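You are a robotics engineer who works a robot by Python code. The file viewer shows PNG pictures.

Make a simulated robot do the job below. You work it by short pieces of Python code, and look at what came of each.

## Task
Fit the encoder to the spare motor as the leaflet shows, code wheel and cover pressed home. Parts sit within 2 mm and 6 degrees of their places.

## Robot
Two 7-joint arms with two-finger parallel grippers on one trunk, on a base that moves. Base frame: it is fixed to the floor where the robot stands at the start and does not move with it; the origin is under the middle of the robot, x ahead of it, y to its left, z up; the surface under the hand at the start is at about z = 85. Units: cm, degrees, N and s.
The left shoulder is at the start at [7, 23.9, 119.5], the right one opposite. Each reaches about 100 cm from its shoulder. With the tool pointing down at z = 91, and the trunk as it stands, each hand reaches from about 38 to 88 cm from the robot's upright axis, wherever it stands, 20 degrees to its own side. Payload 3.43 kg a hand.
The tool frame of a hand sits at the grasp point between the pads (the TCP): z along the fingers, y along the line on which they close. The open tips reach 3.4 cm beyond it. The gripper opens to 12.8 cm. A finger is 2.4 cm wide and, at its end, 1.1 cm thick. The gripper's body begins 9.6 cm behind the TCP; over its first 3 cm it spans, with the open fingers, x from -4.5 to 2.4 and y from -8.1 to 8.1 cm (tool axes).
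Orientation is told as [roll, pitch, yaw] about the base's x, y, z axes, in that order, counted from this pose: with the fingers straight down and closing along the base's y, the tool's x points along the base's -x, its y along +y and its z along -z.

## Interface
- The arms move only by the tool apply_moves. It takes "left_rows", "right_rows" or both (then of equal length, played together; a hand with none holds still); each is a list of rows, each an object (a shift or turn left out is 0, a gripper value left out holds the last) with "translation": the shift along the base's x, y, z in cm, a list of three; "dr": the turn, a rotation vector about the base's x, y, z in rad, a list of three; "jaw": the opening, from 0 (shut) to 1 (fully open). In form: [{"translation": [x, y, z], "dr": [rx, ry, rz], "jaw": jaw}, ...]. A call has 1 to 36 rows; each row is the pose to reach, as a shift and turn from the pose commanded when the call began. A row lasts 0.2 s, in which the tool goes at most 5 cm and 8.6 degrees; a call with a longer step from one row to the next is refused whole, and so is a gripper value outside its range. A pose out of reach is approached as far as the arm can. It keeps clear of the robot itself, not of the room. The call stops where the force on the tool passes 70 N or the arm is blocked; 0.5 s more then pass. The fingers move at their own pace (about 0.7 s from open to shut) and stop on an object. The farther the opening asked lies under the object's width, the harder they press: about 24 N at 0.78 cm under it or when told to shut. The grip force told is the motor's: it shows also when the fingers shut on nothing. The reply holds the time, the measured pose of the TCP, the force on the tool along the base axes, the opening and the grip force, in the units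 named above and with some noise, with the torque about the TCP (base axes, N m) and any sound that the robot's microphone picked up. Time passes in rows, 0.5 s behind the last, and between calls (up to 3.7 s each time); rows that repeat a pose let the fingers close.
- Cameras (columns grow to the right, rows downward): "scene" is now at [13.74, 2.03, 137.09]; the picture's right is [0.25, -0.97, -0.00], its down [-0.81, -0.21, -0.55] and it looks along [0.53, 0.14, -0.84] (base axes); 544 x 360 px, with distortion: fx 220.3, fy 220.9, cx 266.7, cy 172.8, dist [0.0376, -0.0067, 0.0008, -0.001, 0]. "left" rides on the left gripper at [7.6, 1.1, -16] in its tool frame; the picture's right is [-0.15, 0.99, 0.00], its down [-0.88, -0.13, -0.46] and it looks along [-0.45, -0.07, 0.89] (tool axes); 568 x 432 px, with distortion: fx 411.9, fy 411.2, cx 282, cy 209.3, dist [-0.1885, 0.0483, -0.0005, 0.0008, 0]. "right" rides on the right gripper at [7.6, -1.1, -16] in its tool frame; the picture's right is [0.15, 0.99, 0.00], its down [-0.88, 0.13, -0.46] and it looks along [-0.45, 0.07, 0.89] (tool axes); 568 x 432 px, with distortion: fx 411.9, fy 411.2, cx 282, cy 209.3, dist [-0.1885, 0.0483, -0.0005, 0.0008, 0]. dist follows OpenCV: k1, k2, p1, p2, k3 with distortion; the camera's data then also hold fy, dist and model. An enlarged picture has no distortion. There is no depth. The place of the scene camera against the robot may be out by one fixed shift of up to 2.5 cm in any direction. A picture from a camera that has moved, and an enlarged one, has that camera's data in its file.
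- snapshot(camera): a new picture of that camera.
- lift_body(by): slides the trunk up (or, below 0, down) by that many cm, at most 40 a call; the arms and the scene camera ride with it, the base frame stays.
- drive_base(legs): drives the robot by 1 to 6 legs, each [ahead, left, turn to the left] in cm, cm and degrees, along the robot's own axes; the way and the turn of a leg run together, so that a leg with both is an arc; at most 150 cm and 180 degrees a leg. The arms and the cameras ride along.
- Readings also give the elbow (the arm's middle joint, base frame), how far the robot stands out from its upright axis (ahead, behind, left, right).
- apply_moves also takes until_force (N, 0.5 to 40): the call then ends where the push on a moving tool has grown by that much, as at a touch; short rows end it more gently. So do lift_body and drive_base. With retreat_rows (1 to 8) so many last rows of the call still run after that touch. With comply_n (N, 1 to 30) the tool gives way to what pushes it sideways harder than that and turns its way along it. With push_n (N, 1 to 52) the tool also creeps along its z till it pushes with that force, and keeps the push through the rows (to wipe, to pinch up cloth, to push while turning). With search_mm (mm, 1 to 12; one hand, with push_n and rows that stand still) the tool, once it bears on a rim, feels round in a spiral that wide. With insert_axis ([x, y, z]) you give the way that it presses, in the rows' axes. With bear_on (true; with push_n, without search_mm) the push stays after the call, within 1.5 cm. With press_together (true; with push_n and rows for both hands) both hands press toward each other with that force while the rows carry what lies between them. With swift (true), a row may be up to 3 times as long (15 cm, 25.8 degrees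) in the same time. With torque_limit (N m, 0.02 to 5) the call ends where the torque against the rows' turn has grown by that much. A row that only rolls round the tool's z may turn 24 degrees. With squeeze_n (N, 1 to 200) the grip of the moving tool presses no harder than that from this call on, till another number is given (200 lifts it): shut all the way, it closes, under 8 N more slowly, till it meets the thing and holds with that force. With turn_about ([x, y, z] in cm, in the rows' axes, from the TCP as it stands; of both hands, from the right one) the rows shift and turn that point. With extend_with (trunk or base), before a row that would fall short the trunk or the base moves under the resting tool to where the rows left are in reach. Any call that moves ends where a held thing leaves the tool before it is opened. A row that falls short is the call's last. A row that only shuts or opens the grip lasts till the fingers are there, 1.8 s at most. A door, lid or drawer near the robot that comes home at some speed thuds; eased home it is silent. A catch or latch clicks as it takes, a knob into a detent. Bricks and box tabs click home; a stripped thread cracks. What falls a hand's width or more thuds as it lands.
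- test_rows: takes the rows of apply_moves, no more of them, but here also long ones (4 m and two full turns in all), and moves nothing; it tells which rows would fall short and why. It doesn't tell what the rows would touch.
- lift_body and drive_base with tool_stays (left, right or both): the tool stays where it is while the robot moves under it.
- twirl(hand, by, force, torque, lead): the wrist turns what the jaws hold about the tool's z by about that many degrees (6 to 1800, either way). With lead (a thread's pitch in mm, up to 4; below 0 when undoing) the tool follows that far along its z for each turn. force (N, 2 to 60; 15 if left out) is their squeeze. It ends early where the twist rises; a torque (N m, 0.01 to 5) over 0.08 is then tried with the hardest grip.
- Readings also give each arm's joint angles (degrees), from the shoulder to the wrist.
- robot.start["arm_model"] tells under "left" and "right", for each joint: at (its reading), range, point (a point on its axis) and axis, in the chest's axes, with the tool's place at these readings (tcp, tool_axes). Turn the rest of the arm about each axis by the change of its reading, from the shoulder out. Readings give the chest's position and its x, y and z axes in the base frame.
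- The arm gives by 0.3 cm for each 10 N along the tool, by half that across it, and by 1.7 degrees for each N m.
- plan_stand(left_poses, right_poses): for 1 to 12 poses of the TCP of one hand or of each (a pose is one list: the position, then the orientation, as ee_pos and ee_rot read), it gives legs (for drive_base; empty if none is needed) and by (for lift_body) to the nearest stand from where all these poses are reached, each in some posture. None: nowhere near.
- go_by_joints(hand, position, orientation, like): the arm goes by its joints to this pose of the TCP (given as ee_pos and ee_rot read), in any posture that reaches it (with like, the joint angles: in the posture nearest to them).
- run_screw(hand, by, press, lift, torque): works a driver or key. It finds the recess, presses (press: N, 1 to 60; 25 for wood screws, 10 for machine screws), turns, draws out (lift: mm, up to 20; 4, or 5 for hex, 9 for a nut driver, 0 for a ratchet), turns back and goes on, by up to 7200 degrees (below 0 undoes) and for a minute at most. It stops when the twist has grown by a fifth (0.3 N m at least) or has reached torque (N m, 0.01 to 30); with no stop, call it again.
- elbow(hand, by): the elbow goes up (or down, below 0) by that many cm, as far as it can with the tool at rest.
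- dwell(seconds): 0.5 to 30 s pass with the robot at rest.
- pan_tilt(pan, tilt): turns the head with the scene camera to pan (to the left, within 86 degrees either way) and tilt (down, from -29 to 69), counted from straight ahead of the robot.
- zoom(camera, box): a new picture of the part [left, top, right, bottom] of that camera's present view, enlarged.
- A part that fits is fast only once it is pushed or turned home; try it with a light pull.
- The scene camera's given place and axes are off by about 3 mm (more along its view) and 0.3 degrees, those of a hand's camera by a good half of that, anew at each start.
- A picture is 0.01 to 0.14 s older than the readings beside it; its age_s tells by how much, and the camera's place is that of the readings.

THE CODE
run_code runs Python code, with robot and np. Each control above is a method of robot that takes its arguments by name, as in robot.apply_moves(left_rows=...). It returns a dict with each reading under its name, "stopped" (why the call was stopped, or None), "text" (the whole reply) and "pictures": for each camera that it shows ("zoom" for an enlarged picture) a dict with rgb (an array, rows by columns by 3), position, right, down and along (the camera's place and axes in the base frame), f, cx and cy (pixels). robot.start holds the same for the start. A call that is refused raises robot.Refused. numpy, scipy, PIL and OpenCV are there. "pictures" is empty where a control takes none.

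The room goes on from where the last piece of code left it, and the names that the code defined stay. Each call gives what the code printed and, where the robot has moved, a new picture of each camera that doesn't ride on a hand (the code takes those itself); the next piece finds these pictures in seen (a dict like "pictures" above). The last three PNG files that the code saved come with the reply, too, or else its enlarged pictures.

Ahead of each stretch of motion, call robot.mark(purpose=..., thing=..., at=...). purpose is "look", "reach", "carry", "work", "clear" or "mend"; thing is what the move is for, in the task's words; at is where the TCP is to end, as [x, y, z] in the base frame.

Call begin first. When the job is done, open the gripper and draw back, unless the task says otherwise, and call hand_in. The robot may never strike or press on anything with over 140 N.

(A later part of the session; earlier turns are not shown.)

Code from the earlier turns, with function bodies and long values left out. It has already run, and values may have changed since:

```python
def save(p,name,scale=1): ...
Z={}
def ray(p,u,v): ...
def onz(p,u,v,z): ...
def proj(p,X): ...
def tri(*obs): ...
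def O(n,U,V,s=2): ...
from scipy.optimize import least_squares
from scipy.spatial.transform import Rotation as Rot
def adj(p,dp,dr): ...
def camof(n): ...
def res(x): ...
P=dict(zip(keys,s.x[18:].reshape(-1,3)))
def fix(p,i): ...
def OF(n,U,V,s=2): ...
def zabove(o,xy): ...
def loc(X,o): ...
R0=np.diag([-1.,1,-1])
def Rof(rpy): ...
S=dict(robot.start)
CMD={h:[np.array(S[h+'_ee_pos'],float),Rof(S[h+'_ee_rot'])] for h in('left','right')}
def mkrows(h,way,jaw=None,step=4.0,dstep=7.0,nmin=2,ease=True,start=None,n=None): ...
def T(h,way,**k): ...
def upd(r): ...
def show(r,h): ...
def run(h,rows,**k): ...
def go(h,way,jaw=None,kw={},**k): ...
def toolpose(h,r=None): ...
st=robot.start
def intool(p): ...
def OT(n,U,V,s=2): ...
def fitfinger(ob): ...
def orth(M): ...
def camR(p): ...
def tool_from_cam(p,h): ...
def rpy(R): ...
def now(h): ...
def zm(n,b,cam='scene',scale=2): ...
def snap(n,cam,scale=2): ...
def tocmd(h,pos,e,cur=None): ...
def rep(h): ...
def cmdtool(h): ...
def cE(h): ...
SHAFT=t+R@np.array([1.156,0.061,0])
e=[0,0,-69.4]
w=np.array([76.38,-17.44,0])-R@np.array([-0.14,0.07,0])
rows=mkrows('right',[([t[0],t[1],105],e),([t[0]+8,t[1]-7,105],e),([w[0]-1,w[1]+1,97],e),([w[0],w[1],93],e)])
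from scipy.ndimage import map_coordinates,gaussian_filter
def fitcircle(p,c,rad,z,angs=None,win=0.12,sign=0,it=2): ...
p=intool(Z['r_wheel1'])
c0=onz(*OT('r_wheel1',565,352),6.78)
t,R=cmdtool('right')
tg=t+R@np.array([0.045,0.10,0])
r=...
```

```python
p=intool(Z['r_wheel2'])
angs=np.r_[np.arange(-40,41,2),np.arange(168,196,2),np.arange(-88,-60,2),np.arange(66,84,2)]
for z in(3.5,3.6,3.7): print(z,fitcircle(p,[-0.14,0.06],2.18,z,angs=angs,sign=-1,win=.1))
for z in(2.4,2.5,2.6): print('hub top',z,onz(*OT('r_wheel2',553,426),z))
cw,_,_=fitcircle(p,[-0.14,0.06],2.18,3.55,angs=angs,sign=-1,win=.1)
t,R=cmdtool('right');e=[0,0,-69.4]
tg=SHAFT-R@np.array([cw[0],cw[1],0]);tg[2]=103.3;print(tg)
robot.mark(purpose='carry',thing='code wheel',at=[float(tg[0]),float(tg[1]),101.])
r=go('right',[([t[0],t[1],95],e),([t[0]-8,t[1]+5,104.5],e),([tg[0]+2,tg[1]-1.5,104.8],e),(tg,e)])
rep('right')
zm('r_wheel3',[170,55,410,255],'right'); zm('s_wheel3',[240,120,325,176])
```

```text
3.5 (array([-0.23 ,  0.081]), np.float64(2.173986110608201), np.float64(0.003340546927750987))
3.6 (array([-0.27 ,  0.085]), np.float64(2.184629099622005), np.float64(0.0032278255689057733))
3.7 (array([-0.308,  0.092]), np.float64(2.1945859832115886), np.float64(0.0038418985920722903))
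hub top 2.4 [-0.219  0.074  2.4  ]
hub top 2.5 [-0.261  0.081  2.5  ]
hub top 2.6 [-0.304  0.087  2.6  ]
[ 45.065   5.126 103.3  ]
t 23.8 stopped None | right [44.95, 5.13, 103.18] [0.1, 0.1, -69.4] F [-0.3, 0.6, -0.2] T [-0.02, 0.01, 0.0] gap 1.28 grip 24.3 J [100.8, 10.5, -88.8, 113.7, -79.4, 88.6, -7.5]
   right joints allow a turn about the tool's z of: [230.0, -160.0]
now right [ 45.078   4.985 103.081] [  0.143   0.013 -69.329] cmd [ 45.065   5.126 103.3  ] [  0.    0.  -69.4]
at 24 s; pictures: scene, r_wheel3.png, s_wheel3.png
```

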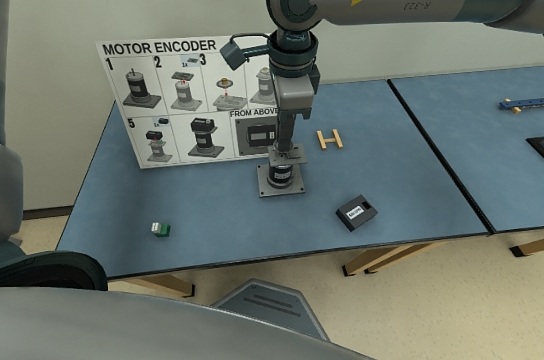

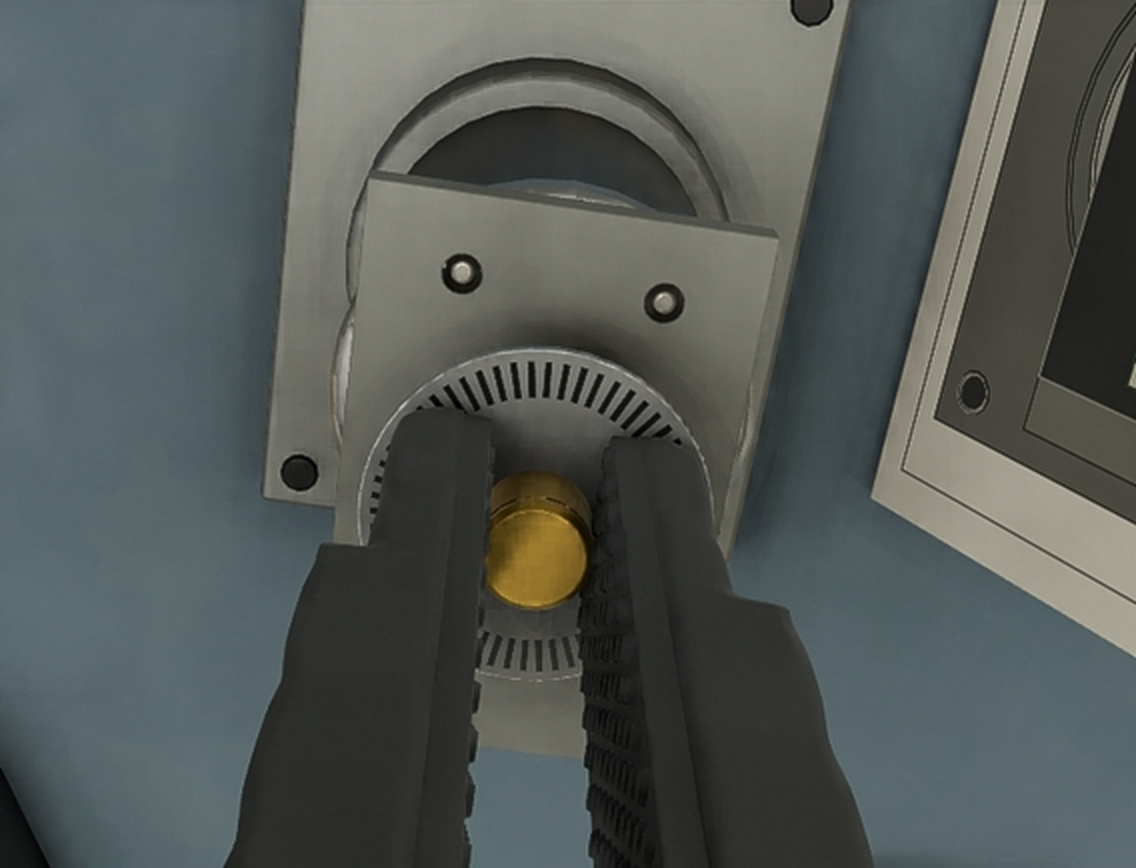

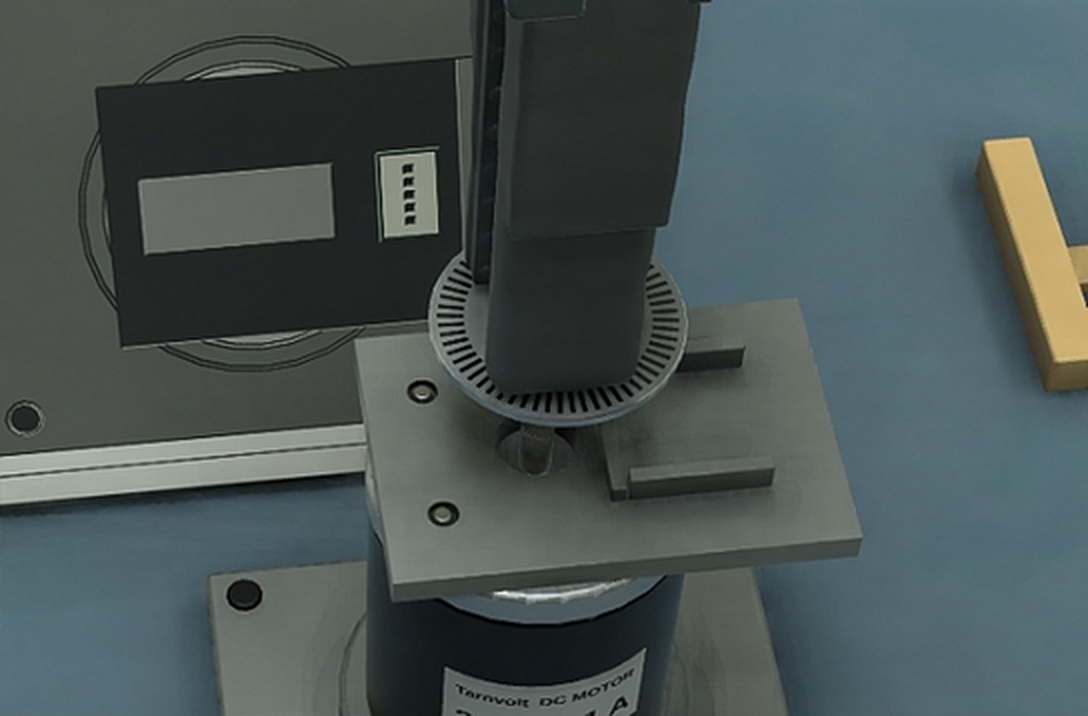

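```python
zm('r_wheel4',[240,95,340,171],'right')
p=intool(Z['r_wheel3'])
print('wheel',fitcircle(p,cw,2.18,3.55,angs=np.r_[np.arange(-36,37,2),np.arange(-88,-60,2)],sign=-1,win=.06))
print('hub top',onz(*OT('r_wheel3',536.5,558),2.45))
t,R=cmdtool('right')
for z in(6.9,7.0,7.1,7.2,7.3):
    a=onz(*OT('r_wheel3',462,273.5),z);b=onz(*OT('r_wheel3',664,302.5),z);c=onz(*OT('r_wheel3',369,178),z);d=onz(*OT('r_wheel3',778,238),z)
    print(z,(a+b)/2+[-1.863,0.005,0],np.linalg.norm(a-b),(c+d)/2+[-2.935,0.007,0],np.linalg.norm(c-d))
print('scene')
for z in(99.45,99.55,99.65):
    print(z,fitcircle(fix(Z['s_wheel3'],0),[45.3,5.1],2.2,z,angs=np.r_[np.arange(75,150,3),np.arange(250,335,3)],win=.25,sign=-1))
print(onz(*OF('s_wheel3',422,391),96.0),onz(*OF('s_wheel3',443,513),96.0),onz(*OF('s_wheel3',535,448),96.0))
```

```text
wheel (array([-0.251,  0.085]), np.float64(2.1929000847770785), np.float64(0.0032976176299412963))
hub top [-0.244  0.096  2.45 ]
6.9 [-0.044  0.164  6.9  ] 2.749764396382422 [-0.046  0.155  6.9  ] 5.45321022979287
7.0 [-0.069  0.17   7.   ] 2.7617721011701177 [-0.067  0.16   7.   ] 5.477023374901137
7.1 [-0.094  0.175  7.1  ] 2.7737798059578136 [-0.087  0.166  7.1  ] 5.500836520009401
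7.2 [-0.119  0.181  7.2  ] 2.7857875107455103 [-0.108  0.171  7.2  ] 5.524649665117668
7.3 [-0.145  0.186  7.3  ] 2.7977952155332058 [-0.128  0.177  7.3  ] 5.548462810225934
scene
99.45 (array([45.33 ,  4.931]), np.float64(2.2149525194735187), np.float64(0.005001424969148349))
99.55 (array([45.246,  4.92 ]), np.float64(2.2093831254248304), np.float64(0.005150810196780986))
99.65 (array([45.159,  4.91 ]), np.float64(2.2034010176783183), np.float64(0.004547182314194487))
[45.965  7.361 96.   ] [43.354  6.366 96.   ] [45.182  5.084 96.   ]
at 24 s; pictures: r_wheel4.png
```

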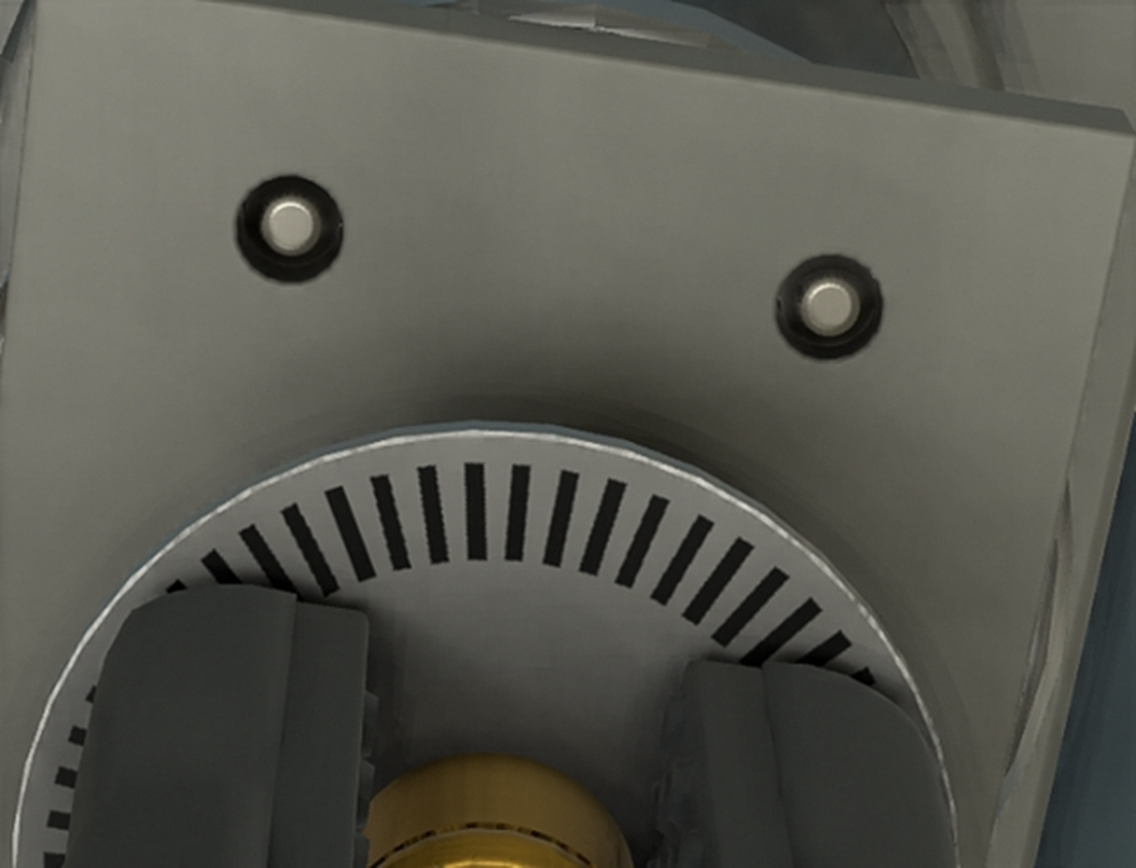

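```python
t,R=cmdtool('right')
d=R@np.array([0.15,0.08,0])
robot.mark(purpose='carry',thing='code wheel',at=[float(t[0]+d[0]),float(t[1]+d[1]),100.9])
zs=[-0.05,-0.15,-0.3,-0.45,-0.6,-0.8,-1.0,-1.25,-1.5,-1.75,-2.0,-2.2,-2.4,-2.6]
rows=[{'translation':[float(d[0]),float(d[1]),z]} for z in zs]
base=CMD['right'][0].copy(); rb=CMD['right'][1]
r=run('right',rows,until_force=6)
t1,_=rep('right')
if r['stopped']: CMD['right']=[np.array([base[0]+d[0],base[1]+d[1],(t1[2]+r['right_ee_pos'][2])/2+0.1]),rb]
zm('r_wheel5',[170,55,410,255],'right'); zm('s_wheel5',[240,120,325,176])
```

```text
t 25.8 stopped stopped in row 8 (right hand): the force on the tool changed by as much as was asked; the commanded pose now lies on the row's line, as far along as the tool got | right [45.19, 5.48, 102.79] [0.0, 0.1, -69.4] F [0.5, -0.1, 0.2] T [0.0, 0.03, 0.01] gap 1.28 grip 24.2 J [100.4, 10.0, -89.1, 113.2, -79.8, 88.5, -7.6]
   right joints allow a turn about the tool's z of: [230.0, -160.0] | stopped in row 8 (right hand): the force on the tool changed by as much as was asked; the commanded pose now lies on the row's line, as far along as the tool got
now right [ 45.209   5.323 102.724] [  0.034   0.123 -69.323] cmd [ 45.19   5.48 102.79] [  0.    0.1 -69.4]
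at 26 s; pictures: scene, r_wheel5.png, s_wheel5.png
```

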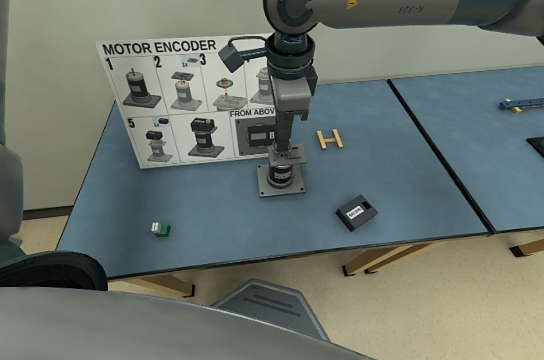

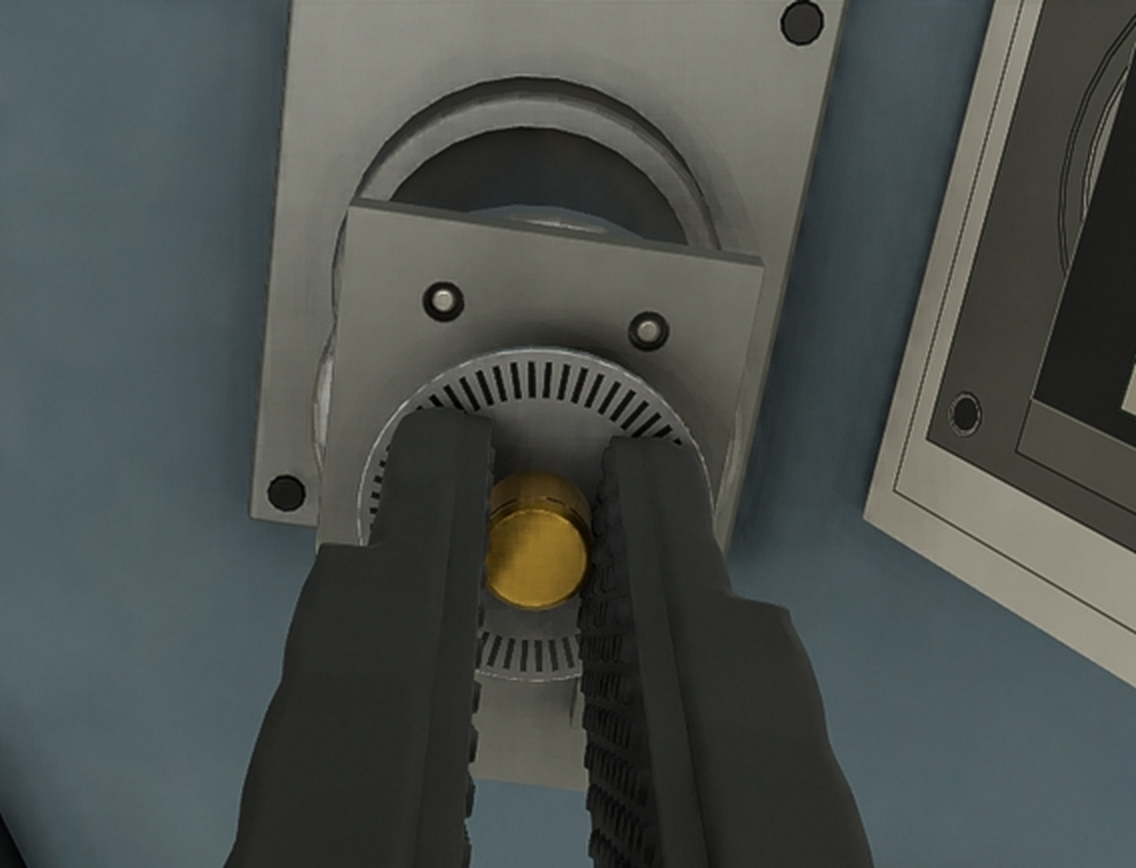

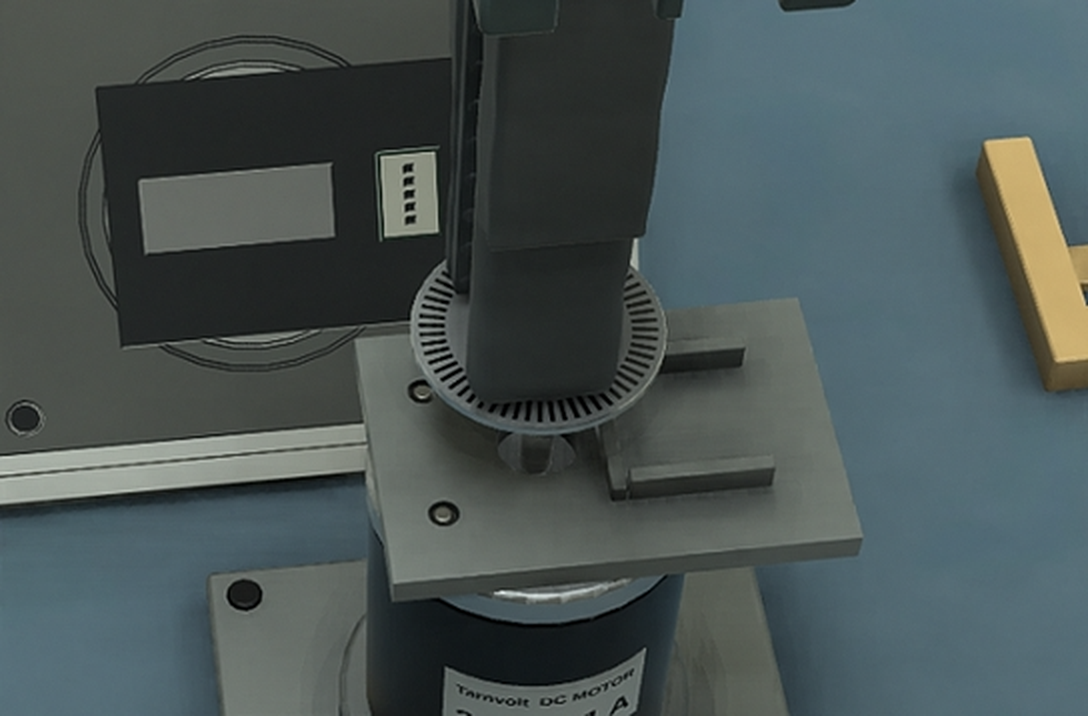

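```python
p=intool(Z['r_wheel5'])
print('wheel',fitcircle(p,cw,2.18,3.55,angs=np.r_[np.arange(-36,37,2),np.arange(-88,-60,2)],sign=-1,win=.06))
for z in(6.5,6.6,6.7,6.8,6.9):
    a=onz(*OT('r_wheel5',443,301.5),z);b=onz(*OT('r_wheel5',648.5,331),z);c=onz(*OT('r_wheel5',348,205),z);d=onz(*OT('r_wheel5',764,266),z)
    print(z,(a+b)/2+[-1.863,0.005,0],np.linalg.norm(a-b),(c+d)/2+[-2.935,0.007,0],np.linalg.norm(c-d))
for z in(99.05,99.15,99.25):
    print(z,fitcircle(fix(Z['s_wheel5'],0),[45.4,5.2],2.2,z,angs=np.r_[np.arange(75,150,3),np.arange(250,335,3)],win=.25,sign=-1))
print(CMD['right'][0])
```

```text
wheel (array([-0.245,  0.083]), np.float64(2.1891716940612795), np.float64(0.004067016902663756))
6.5 [-0.35  -0.026  6.5  ] 2.768283616450326 [-0.345 -0.036  6.5  ] 5.4867090644627385
6.6 [-0.377 -0.022  6.6  ] 2.780587099190105 [-0.367 -0.031  6.6  ] 5.511094438082573
6.7 [-0.404 -0.017  6.7  ] 2.792890581929884 [-0.39  -0.027  6.7  ] 5.535479811702407
6.8 [-0.431 -0.012  6.8  ] 2.805194064669664 [-0.412 -0.022  6.8  ] 5.5598651853222405
6.9 [-0.458 -0.007  6.9  ] 2.8174975474094426 [-0.434 -0.017  6.9  ] 5.584250558942075
99.05 (array([45.362,  5.251]), np.float64(2.210328187122276), np.float64(0.008618258463274575))
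99.15 (array([45.277,  5.24 ]), np.float64(2.2041419089397043), np.float64(0.00810945337150959))
99.25 (array([45.193,  5.228]), np.float64(2.1986259463885927), np.float64(0.009224131961834248))
[ 45.087   5.295 102.857]
at 26 s; pictures: none, as the robot has not moved
```

```python
t,R=cmdtool('right')
d=R@np.array([-0.125,-0.10,0])
zs=[0.03,0.03,-0.05,-0.15,-0.3,-0.5,-0.75,-1.0,-1.25,-1.5,-1.7,-1.9,-2.1]
rows=[{'translation':[float(d[0]),float(d[1]),z]} for z in zs]
base=CMD['right'][0].copy(); rb=CMD['right'][1]
r=run('right',rows,until_force=6)
t1,_=rep('right')
if r['stopped']: CMD['right']=[np.array([base[0]+d[0],base[1]+d[1],(t1[2]+r['right_ee_pos'][2])/2+0.1]),rb]
zm('r_wheel6',[170,55,410,255],'right'); zm('s_wheel6',[240,120,325,176])
```

```text
t 29.3 stopped stopped in row 13 (right hand): the force on the tool changed by as much as was asked; the commanded pose now lies on the row's line, as far along as the tool got | right [45.0, 5.22, 100.91] [0.2, 0.1, -69.3] F [2.5, 1.3, 3.8] T [-0.02, -0.08, 0.03] gap 1.28 grip 24.0 J [98.8, 10.3, -90.3, 114.2, -82.1, 87.5, -7.0]
   right joints allow a turn about the tool's z of: [180.0, -160.0] | heard: snap | stopped in row 13 (right hand): the force on the tool changed by as much as was asked; the commanded pose now lies on the row's line, as far along as the tool got
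now right [ 45.007   5.11  100.93 ] [  0.261   0.041 -69.238] cmd [ 45.     5.22 100.91] [  0.2   0.1 -69.3]
at 29 s; pictures: scene, r_wheel6.png, s_wheel6.png
```

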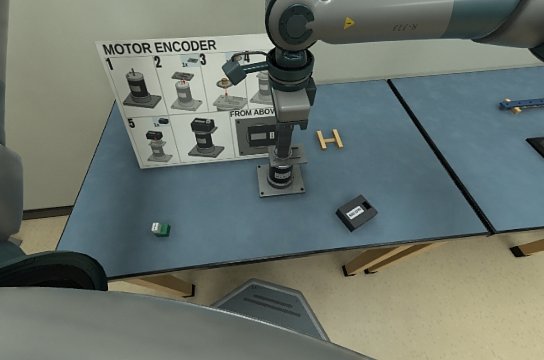

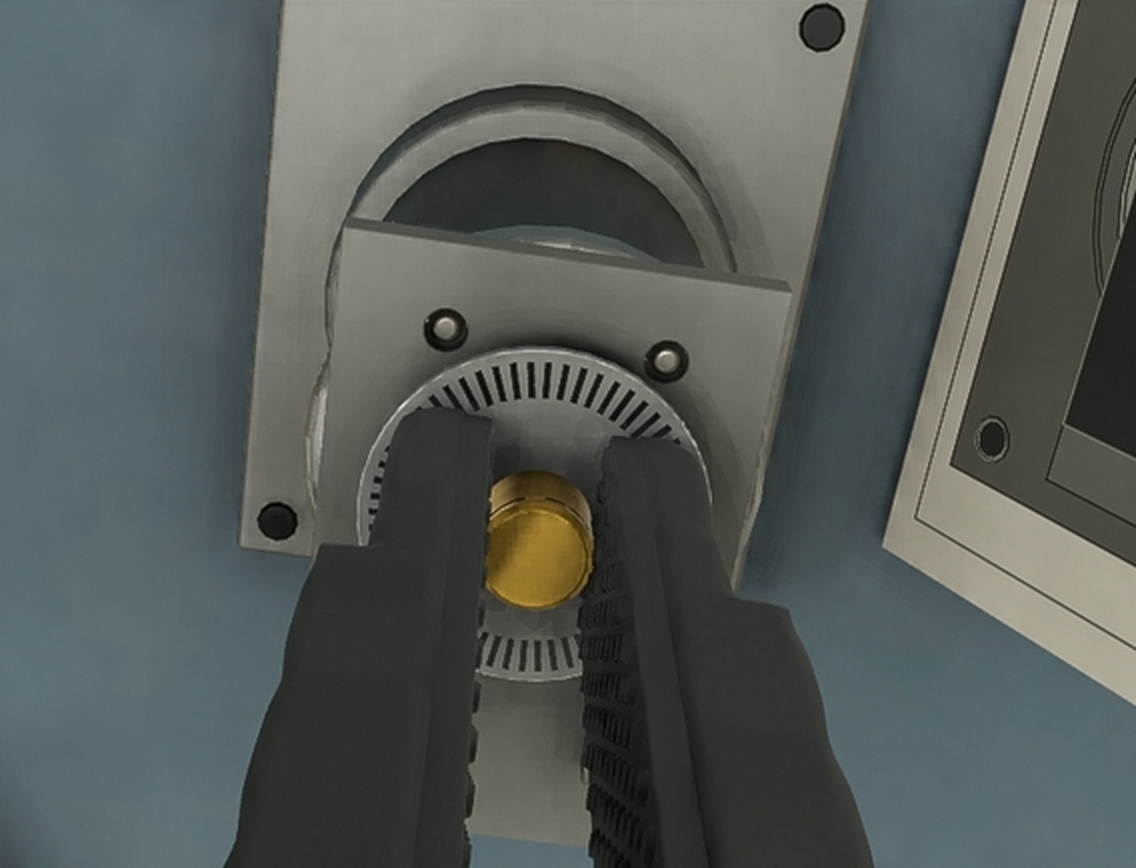

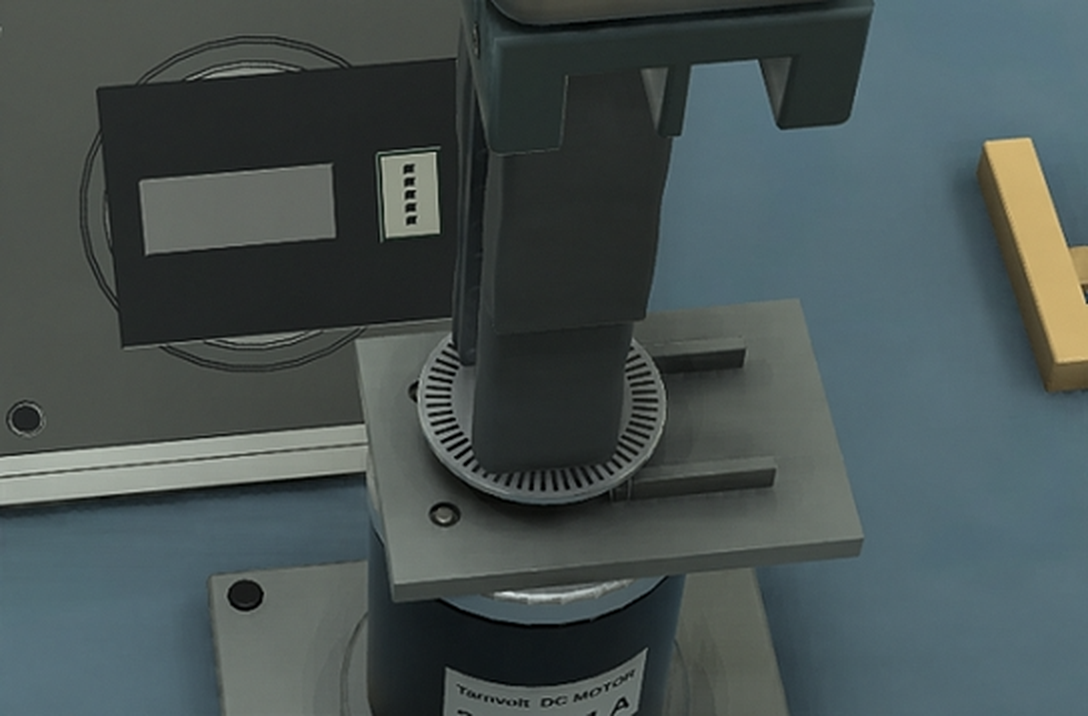

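```python
for z in(4.6,4.7,4.8,4.9):
    a=onz(*OT('r_wheel6',445.5,330),z);b=onz(*OT('r_wheel6',667,361.5),z);c=onz(*OT('r_wheel6',342,226),z);d=onz(*OT('r_wheel6',791,292),z)
    print(z,(a+b)/2+[-1.863,0.005,0],np.linalg.norm(a-b),(c+d)/2+[-2.935,0.007,0],np.linalg.norm(c-d))
t,R=cmdtool('right')
robot.mark(purpose='work',thing='code wheel',at=[float(t[0]),float(t[1]),100.85])
rb=CMD['right'][1]
r=run('right',[{'translation':[0,0,z]} for z in(-0.15,-0.3,-0.42,-0.48)],until_force=16)
rep('right')
zm('r_wheel7',[170,55,410,255],'right')
if r['stopped'] is None:
    r=run('right',[{'translation':[0,0,z]} for z in(0.25,0.5,0.62,0.72,0.76)])
    rep('right')
    zm('r_wheel8',[170,55,410,255],'right')
```

```text
4.6 [-0.183  0.068  4.6  ] 2.7545823003438867 [-0.183  0.046  4.6  ] 5.458621703426735
4.7 [-0.211  0.073  4.7  ] 2.76795405908342 [-0.206  0.052  4.7  ] 5.4851198670356025
4.8 [-0.24   0.079  4.8  ] 2.7813258178229527 [-0.23   0.057  4.8  ] 5.5116180306444695
4.9 [-0.269  0.085  4.9  ] 2.794697576562487 [-0.253  0.063  4.9  ] 5.538116194253338
t 30.3 stopped None | right [44.99, 5.22, 100.91] [0.4, 0.1, -69.2] F [4.8, 0.9, 11.4] T [0.0, -0.12, 0.0] gap 1.28 grip 24.5 J [98.8, 10.3, -90.3, 114.3, -82.3, 87.5, -6.9]
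   right joints allow a turn about the tool's z of: [180.0, -160.0]
now right [ 45.136   5.159 100.943] [  0.477   0.125 -69.31 ] cmd [ 45.037   5.143 100.54 ] [  0.    0.  -69.4]
t 31.5 stopped None | right [45.0, 5.23, 100.91] [0.2, 0.0, -69.2] F [3.1, 0.2, -5.0] T [0.02, -0.14, -0.01] gap 1.28 grip 24.2 J [98.9, 10.2, -90.3, 114.3, -82.1, 87.6, -6.9]
   right joints allow a turn about the tool's z of: [220.0, -160.0]
now right [ 45.114   5.23  100.964] [  0.25   -0.069 -69.245] cmd [ 45.037   5.143 101.3  ] [  0.    0.  -69.4]
at 31 s; pictures: scene, r_wheel7.png, r_wheel8.png
```

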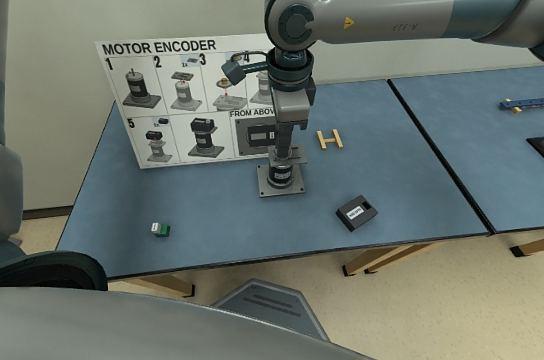

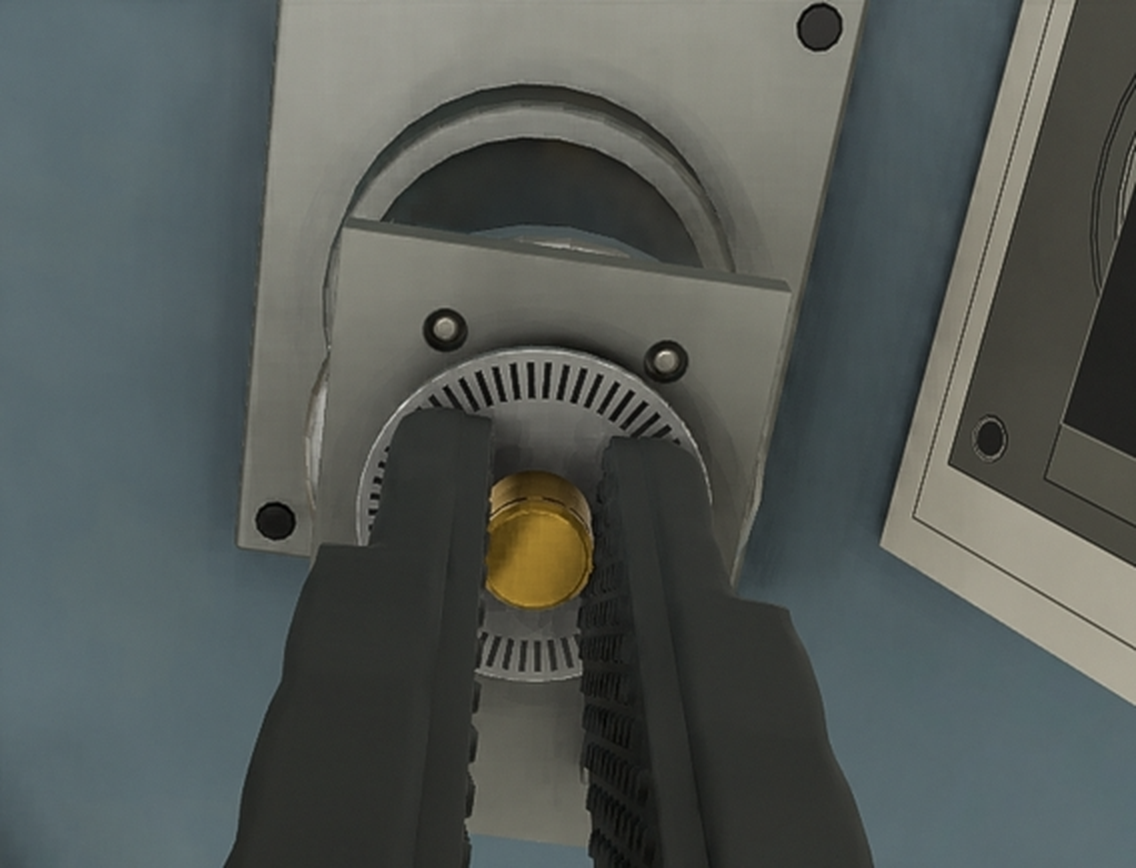

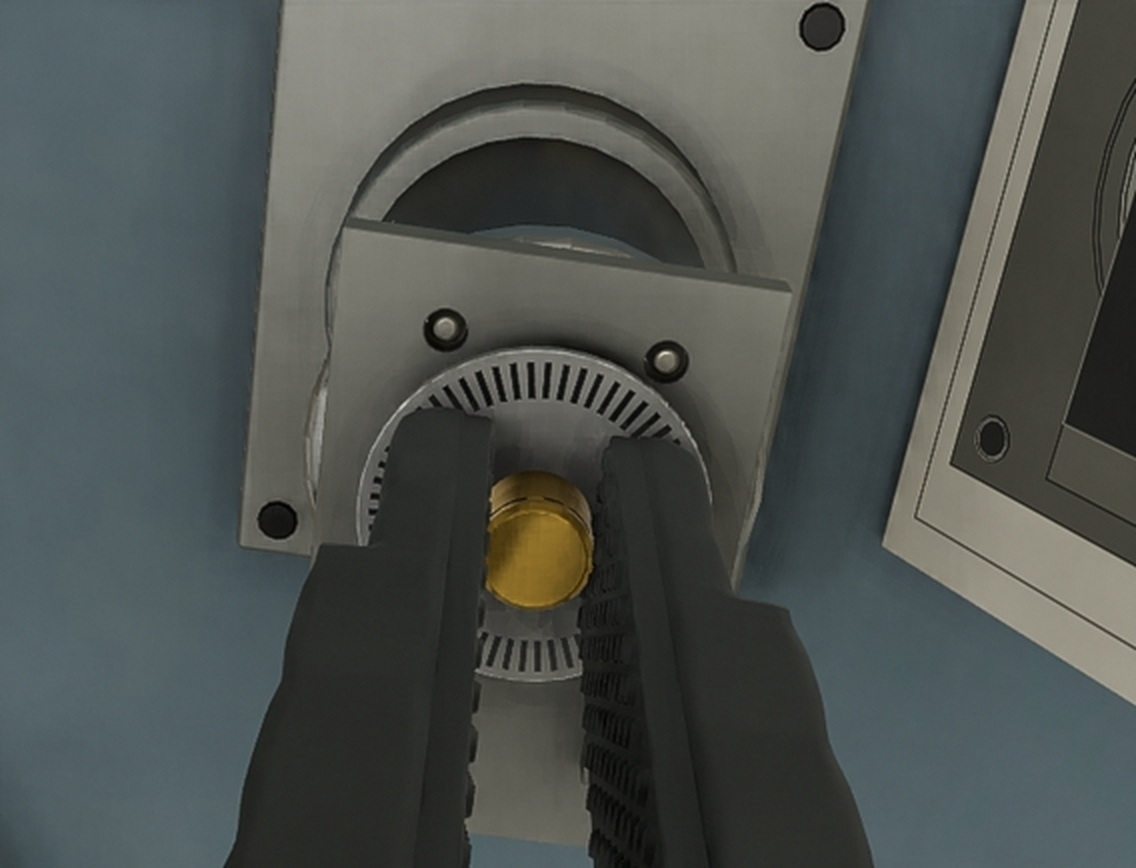

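```python
a=onz(*OF('sens',483,476),85.0);b=onz(*OF('sens',623,467),85.0);c=onz(*OF('sens',646,342),85.0)
print(a,b,c,np.linalg.norm(a-b),np.linalg.norm(b-c),np.degrees(np.arctan2(*(b-a)[[1,0]])),np.degrees(np.arctan2(*(c-b)[[1,0]])))
print('green top',zabove(OF('sens',440,440),a),zabove(OF('sens',592,437),b),zabove(OF('sens',612,308),c))
print('slot',zabove(OF('sens',600,445),b),zabove(OF('sens',609,453),b),zabove(OF('sens',631,329),c))
u=(b-a)/np.linalg.norm(b-a);v=np.array([-u[1],u[0],0]);sc=(a+c)/2
zg=86.95
for uv in[(511,421),(445,425),(530,326),(552,311),(530,438)]:
    X=onz(*OF('sens',*uv),zg);print((X-sc)@u,(X-sc)@v)
cb=onz(*OF('sens',511,421),zg);print('conn top',zabove(OF('sens',473,391),cb))
zc=zabove(OF('sens',473,391),cb)[0]
for uv in[(424,296),(491,291),(473,391),(404,393),(446.5,341)]:
    X=onz(*OF('sens',*uv),zc);print(X,(X-sc)@u,(X-sc)@v)
for py,qy in[(-72,110.7),(108,-69.3)]:
    r=robot.plan_stand(left_poses=[[24.5,28.3,90.6,0,0,py],[46.4,2.2,101.6,0,0,qy]]);print(r['text'])
# own kinematics
AM=robot.start['arm_model']
def fk(h,q):
    m=AM[h];R=np.eye(3);t=np.zeros(3);pts=[]
    for i in range(7):
        ax=np.array(m['axis'][i]);p=np.array(m['point'][i]);pts.append(R@p+t)
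        Ri=Rot.from_rotvec(ax/np.linalg.norm(ax)*np.radians(q[i]-m['at'][i])).as_matrix()
        t=R@(p-Ri@p)+t;R=R@Ri
    return R@np.array(m['tcp'])+t,R@np.array(m['tool_axes']).T,np.array(pts)
def ik(h,pos,e,q0,up=0):
    ch=np.array([0.5,0,119.56+up]);Rc=np.array(st['chest axes']).T
    Rt=Rof(e).as_matrix()@R0
    def f(q):
        p,R,_=fk(h,q);return np.r_[Rc@p+ch-pos,30*Rot.from_matrix(Rc@R@Rt.T).as_rotvec(),0.002*(q-q0)]
    s=least_squares(f,q0);return s.x,Rc@fk(h,s.x)[2][3]+ch
for up in(15,20,25):
    q=np.array(AM['left']['at'],float);print('up',up)
    W=[([65.6,19.7,126+up],0),([30,28,110],-60),([24.5,28.3,90.6],-72),([24.5,28.3,105],-100),([40,5,108],-220),([47,0.5,101.6],-249.3)]
    for (p0,y0),(p1,y1) in zip(W[:-1],W[1:]):
        for s_ in np.linspace(0,1,12)[1:]: q,el=ik('left',np.array(p0)*(1-s_)+np.array(p1)*s_,[0,0,y0*(1-s_)+y1*s_],q,up)
        print(p1,y1,np.round(q),el)
```

```text
[23.213 29.138 85.   ] [23.988 26.735 85.   ] [26.251 27.443 85.   ] 2.5252511502588937 2.3711648563362564 -72.12229757126474 17.393828196364122
green top (np.float64(86.95774842424117), np.float64(0.04148185247360483)) (np.float64(86.61205218997151), np.float64(0.04307421905503472)) (np.float64(86.76283793975281), np.float64(0.011054303748072973))
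slot (np.float64(86.19730670274082), np.float64(0.02901676280064226)) (np.float64(85.75010605197588), np.float64(0.0252898889676674)) (np.float64(85.73561072896143), np.float64(0.019117453735019472))
-0.06369079549660785 -0.8842164329254483
-1.219646154235456 -0.8806101213472499
-0.06211300130426196 0.8717980680559989
0.28272676625801013 1.1325408723681276
0.33216061654975204 -1.2176315303765342
conn top (np.float64(88.58192466615486), np.float64(0.012315211995628598))
[25.2   29.787 88.582] -1.2805100476256484 0.9044129864283844
[25.571 28.688 88.582] -0.12021865628073009 0.9204219642551393
[23.859 28.084 88.582] -0.07128471995882144 -0.8939116254330506
[23.537 29.223 88.582] -1.2546157416287238 -0.8515194637017058
[24.556 28.984 88.582] -0.7143936954441225 0.044895056672503944
legs: [[-15.0, 0.0, 0.0]]
by: 0.0
legs: [[-15.0, 0.0, 0.0]]
by: 0.0
up 15
[30, 28, 110] -60 [ 81.  66. -82. 157.  88. -93.  31.] [ 27.409  61.68  131.851]
[24.5, 28.3, 90.6] -72 [  51.   65. -103.  151.   40.  -83.   19.] [ 22.96   61.426 120.862]
[24.5, 28.3, 105] -100 [ 75.  67. -94. 165.  71. -91.  -2.] [ 26.058  62.084 129.089]
[40, 5, 108] -220 [  87.   23.  -93.  132.   86.  -89. -112.] [ 47.571  37.935 132.628]
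[47, 0.5, 101.6] -249.3 [  84.   18.  -98.  115.   80.  -84. -151.] [ 48.446  34.007 129.467]
up 20
[30, 28, 110] -60 [ 74.  66. -89. 156.  76. -91.  30.] [ 26.857  61.675 134.102]
[24.5, 28.3, 90.6] -72 [  48.   63. -106.  144.   34.  -78.   19.] [ 23.067  60.643 123.999]
[24.5, 28.3, 105] -100 [  68.   66. -102.  161.   57.  -88.   -4.] [ 25.332  61.985 131.534]
[40, 5, 108] -220 [  87.   23. -102.  130.   80.  -82. -111.] [ 47.682  37.491 136.934]
[47, 0.5, 101.6] -249.3 [  84.   16. -106.  112.   77.  -76. -151.] [ 48.639  33.039 134.232]
up 25
[30, 28, 110] -60 [ 68.  65. -95. 153.  64. -87.  29.] [ 26.351  61.493 136.611]
[24.5, 28.3, 90.6] -72 [  46.   60. -109.  137.   30.  -72.   19.] [ 23.421  59.579 127.029]
[24.5, 28.3, 105] -100 [  64.   65. -109.  156.   46.  -84.   -5.] [ 25.075  61.608 134.451]
[40, 5, 108] -220 [  87.   21. -111.  128.   74.  -75. -110.] [ 47.972  36.414 141.23 ]
[47, 0.5, 101.6] -249.3 [  84.   14. -115.  109.   75.  -68. -150.] [ 48.917  31.37  138.856]
at 31 s; pictures: scene
```

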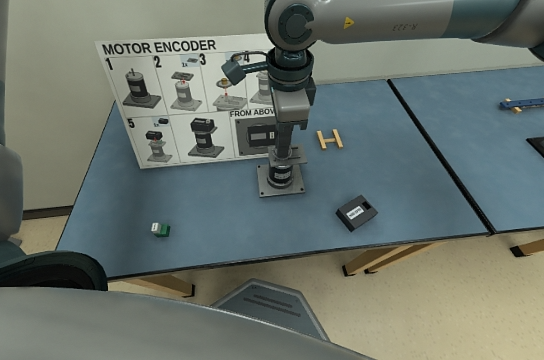

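```python
def mkrows(h,way,jaw=None,step=4.0,dstep=7.5,ease=True,tail=(.7,.4,.15,.04),head=(.3,.7)):
    p0,r0=CMD[h]
    ps=[p0]+[np.array(w[0],float) for w in way]
    e0=r0.as_euler('xyz',degrees=True); es=[np.array(w[1],float) for w in way]
    e0[2]+=360*np.round((es[0][2]-e0[2])/360)
    Q=np.c_[np.array(ps),np.array([e0]+es)]
    for _ in range(3):
        if len(Q)>2:
            N=[Q[0]]
            for i in range(1,len(Q)-1):
                a=Q[i-1]-Q[i];b=Q[i+1]-Q[i]
                N+=[Q[i]+a*min(.25,3/max(np.linalg.norm(a[:3]),1e-6)),Q[i]+b*min(.25,3/max(np.linalg.norm(b[:3]),1e-6))]
            Q=np.array(N+[Q[-1]])
    d=np.maximum(np.linalg.norm(np.diff(Q[:,:3],axis=0),axis=1)/step,np.linalg.norm(np.diff(Q[:,3:],axis=0),axis=1)/dstep)+1e-9
    cum=np.r_[0,np.cumsum(d)];L=cum[-1]
    if not ease: head=tail=()
    m=max(0 if ease else 1,int(np.ceil(L-sum(head)-sum(tail))))
    w=np.r_[head,np.ones(m),tail];t=np.cumsum(w)/w.sum()*L
    rows=[]
    for ti in t:
        q=np.array([np.interp(ti,cum,Q[:,k]) for k in range(6)])
        row={'translation':[float(x) for x in q[:3]-p0],'dr':[float(x) for x in (Rof(q[3:])*r0.inv()).as_rotvec()]}
        if jaw is not None: row['jaw']=float(jaw)
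        rows.append(row)
    return rows
t,R=cmdtool('right')
robot.mark(purpose='clear',thing='code wheel',at=[55.,-24.,106.])
r=run('right',[{'jaw':0.25}])
rows=mkrows('right',[([t[0],t[1],107.5],[0,0,-69.4]),([55,-24,106],[0,0,-45])],tail=(.7,.3))
for i,x in enumerate(rows): x['jaw']=0.25 if i<3 else 0.62
r=run('right',rows)
zm('s_wheel9',[240,125,325,181])
robot.mark(purpose='reach',thing='sensor module',at=[24.5,28.9,89.4])
before=dict(S)
r=robot.drive_base(legs=[[-15,0,0]]);upd(r);print(r['text'])
```

```text
t 32.9 stopped None | right [44.98, 5.27, 100.85] [0.1, 0.1, -69.2] F [-0.2, 0.7, 0.3] T [0.01, -0.02, -0.01] gap 3.16 grip 0.1 J [98.7, 10.3, -90.3, 114.1, -82.0, 87.6, -7.2]
   right joints allow a turn about the tool's z of: [180.0, -160.0]
t 36.2 stopped None | right [55.02, -23.98, 105.99] [-0.3, 0.1, -45.1] F [-0.4, 0.9, 0.2] T [0.01, 0.03, -0.01] gap 7.9 grip 0.0 J [97.8, 47.1, -83.9, 112.5, -80.5, 99.0, -68.4]
   right joints allow a turn about the tool's z of: [240.0, -100.0]
clock: 38.3
left_ee_pos: [50.82, 19.75, 125.99]
left_ee_rot: [0.0, 0.2, 0.1]
left_ft_force: [1.1, 0.2, 0.1]
left_ft_torque: [-0.01, 0.01, 0.0]
left_finger_gap: 12.82
left_grip_force: 0.0
left_joint angles: [112.0, 27.5, -79.1, 72.7, 103.6, -115.3, 50.2]
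left_elbow: [28.5, 40.84, 135.0]
right_ee_pos: [40.07, -24.05, 105.75]
right_ee_rot: [-0.1, 0.1, -45.1]
right_ft_force: [-0.6, 0.6, -0.4]
right_ft_torque: [0.0, 0.08, 0.0]
right_finger_gap: 7.9
right_grip_force: 0.1
right_joint angles: [97.7, 47.2, -83.8, 112.6, -80.6, 98.9, -68.5]
right_elbow: [23.43, -53.02, 124.08]
trunk travel left (down, up): [-67.5, 26.5]
robot x, y, heading: [-14.79, -0.06, 0.1]
stands out: [71.6, 29.9, 48.9, 60.5]
chest position: [-14.3, -0.11, 119.48]
chest axes: [[1.0, 0.0, -0.0051], [0.0, 1.0, 0.0004], [0.0051, -0.0004, 1.0]]
head pan, tilt: [14.3, 56.7]
at 38 s; pictures: scene, s_wheel9.png
```

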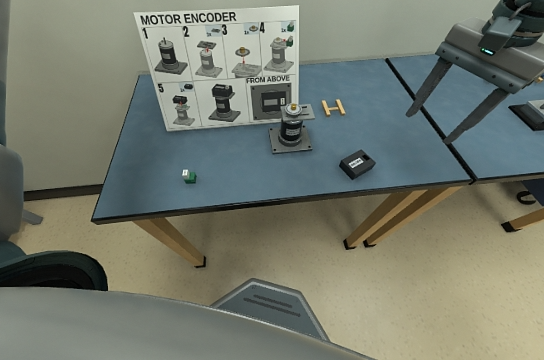

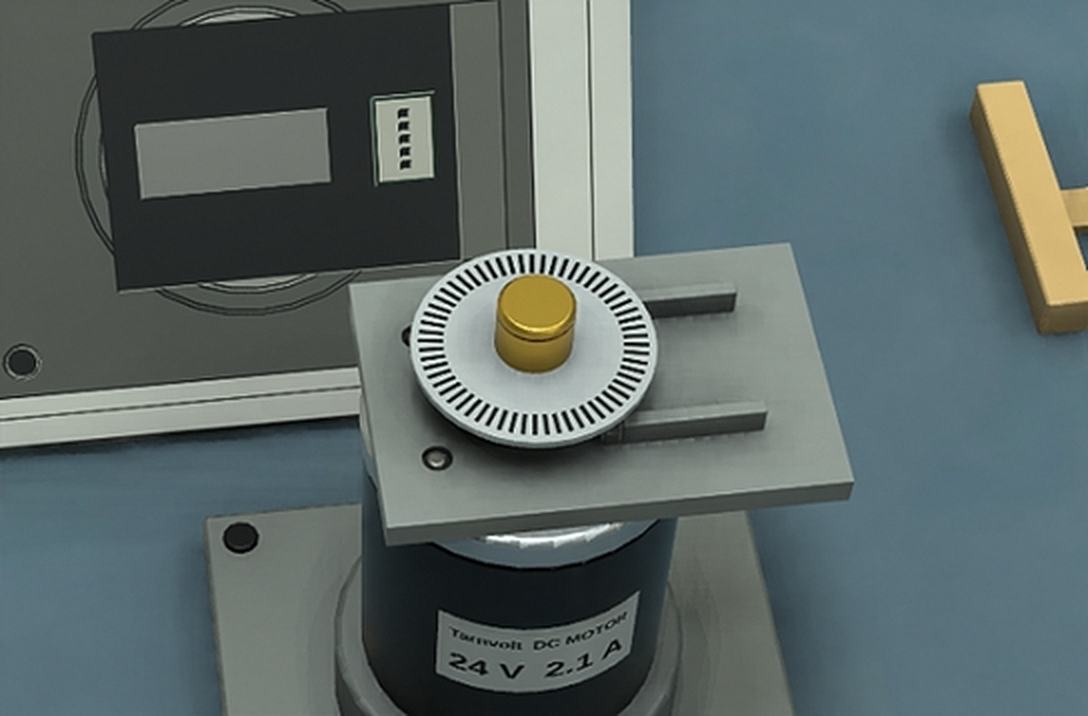

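```python
zm('sens2',[148,148,233,204]); zm('s_m10',[250,92,335,148])
print(Z['sens2']['position'],Z['s_wheel9']['position'],Z['sens2']['right'],Z['s_wheel9']['right'])
for h in('left','right'):
    t,R=now(h);print(t,rpy(R),S[h+'_ee_pos'])
    CMD[h]=[(t+np.array(S[h+'_ee_pos']))/2,Rof([0,0,round(rpy(R)[2],1)])]
snap('left1','left',1.5)
T('left',[([32,27,108],[0,0,-60]),([24.5,28.9,89.4],[0,0,-72]),([24.5,28.9,104],[0,0,-90]),([42,0,106],[0,0,-230]),([47,0.8,100.3],[0,0,-249.3])])
```

```text
[ -1.07   2.02 137.06] [ 13.76   2.02 137.07] [ 0.247 -0.969 -0.002] [ 0.247 -0.969 -0.001]
[ 50.779  19.855 126.016] [0.126 0.087 0.151] [50.82, 19.75, 125.99]
[ 40.117 -24.203 105.914] [ -0.117   0.176 -45.084] [40.07, -24.05, 105.75]
left ([47, 0.8, 100.3], [0, 0, -249.3]) 
   left hand would fall short: row 9, 10, 11 (row 9: joint 3, 7 at its end (1 is at the shoulder); short by 0.9 cm and 62.0 degrees; another posture of the arm reaches the last pose; with extend_with the robot looks for a place from which the rows are in reach)
at 38 s; pictures: scene, sens2.png, s_m10.png, left1.png
```

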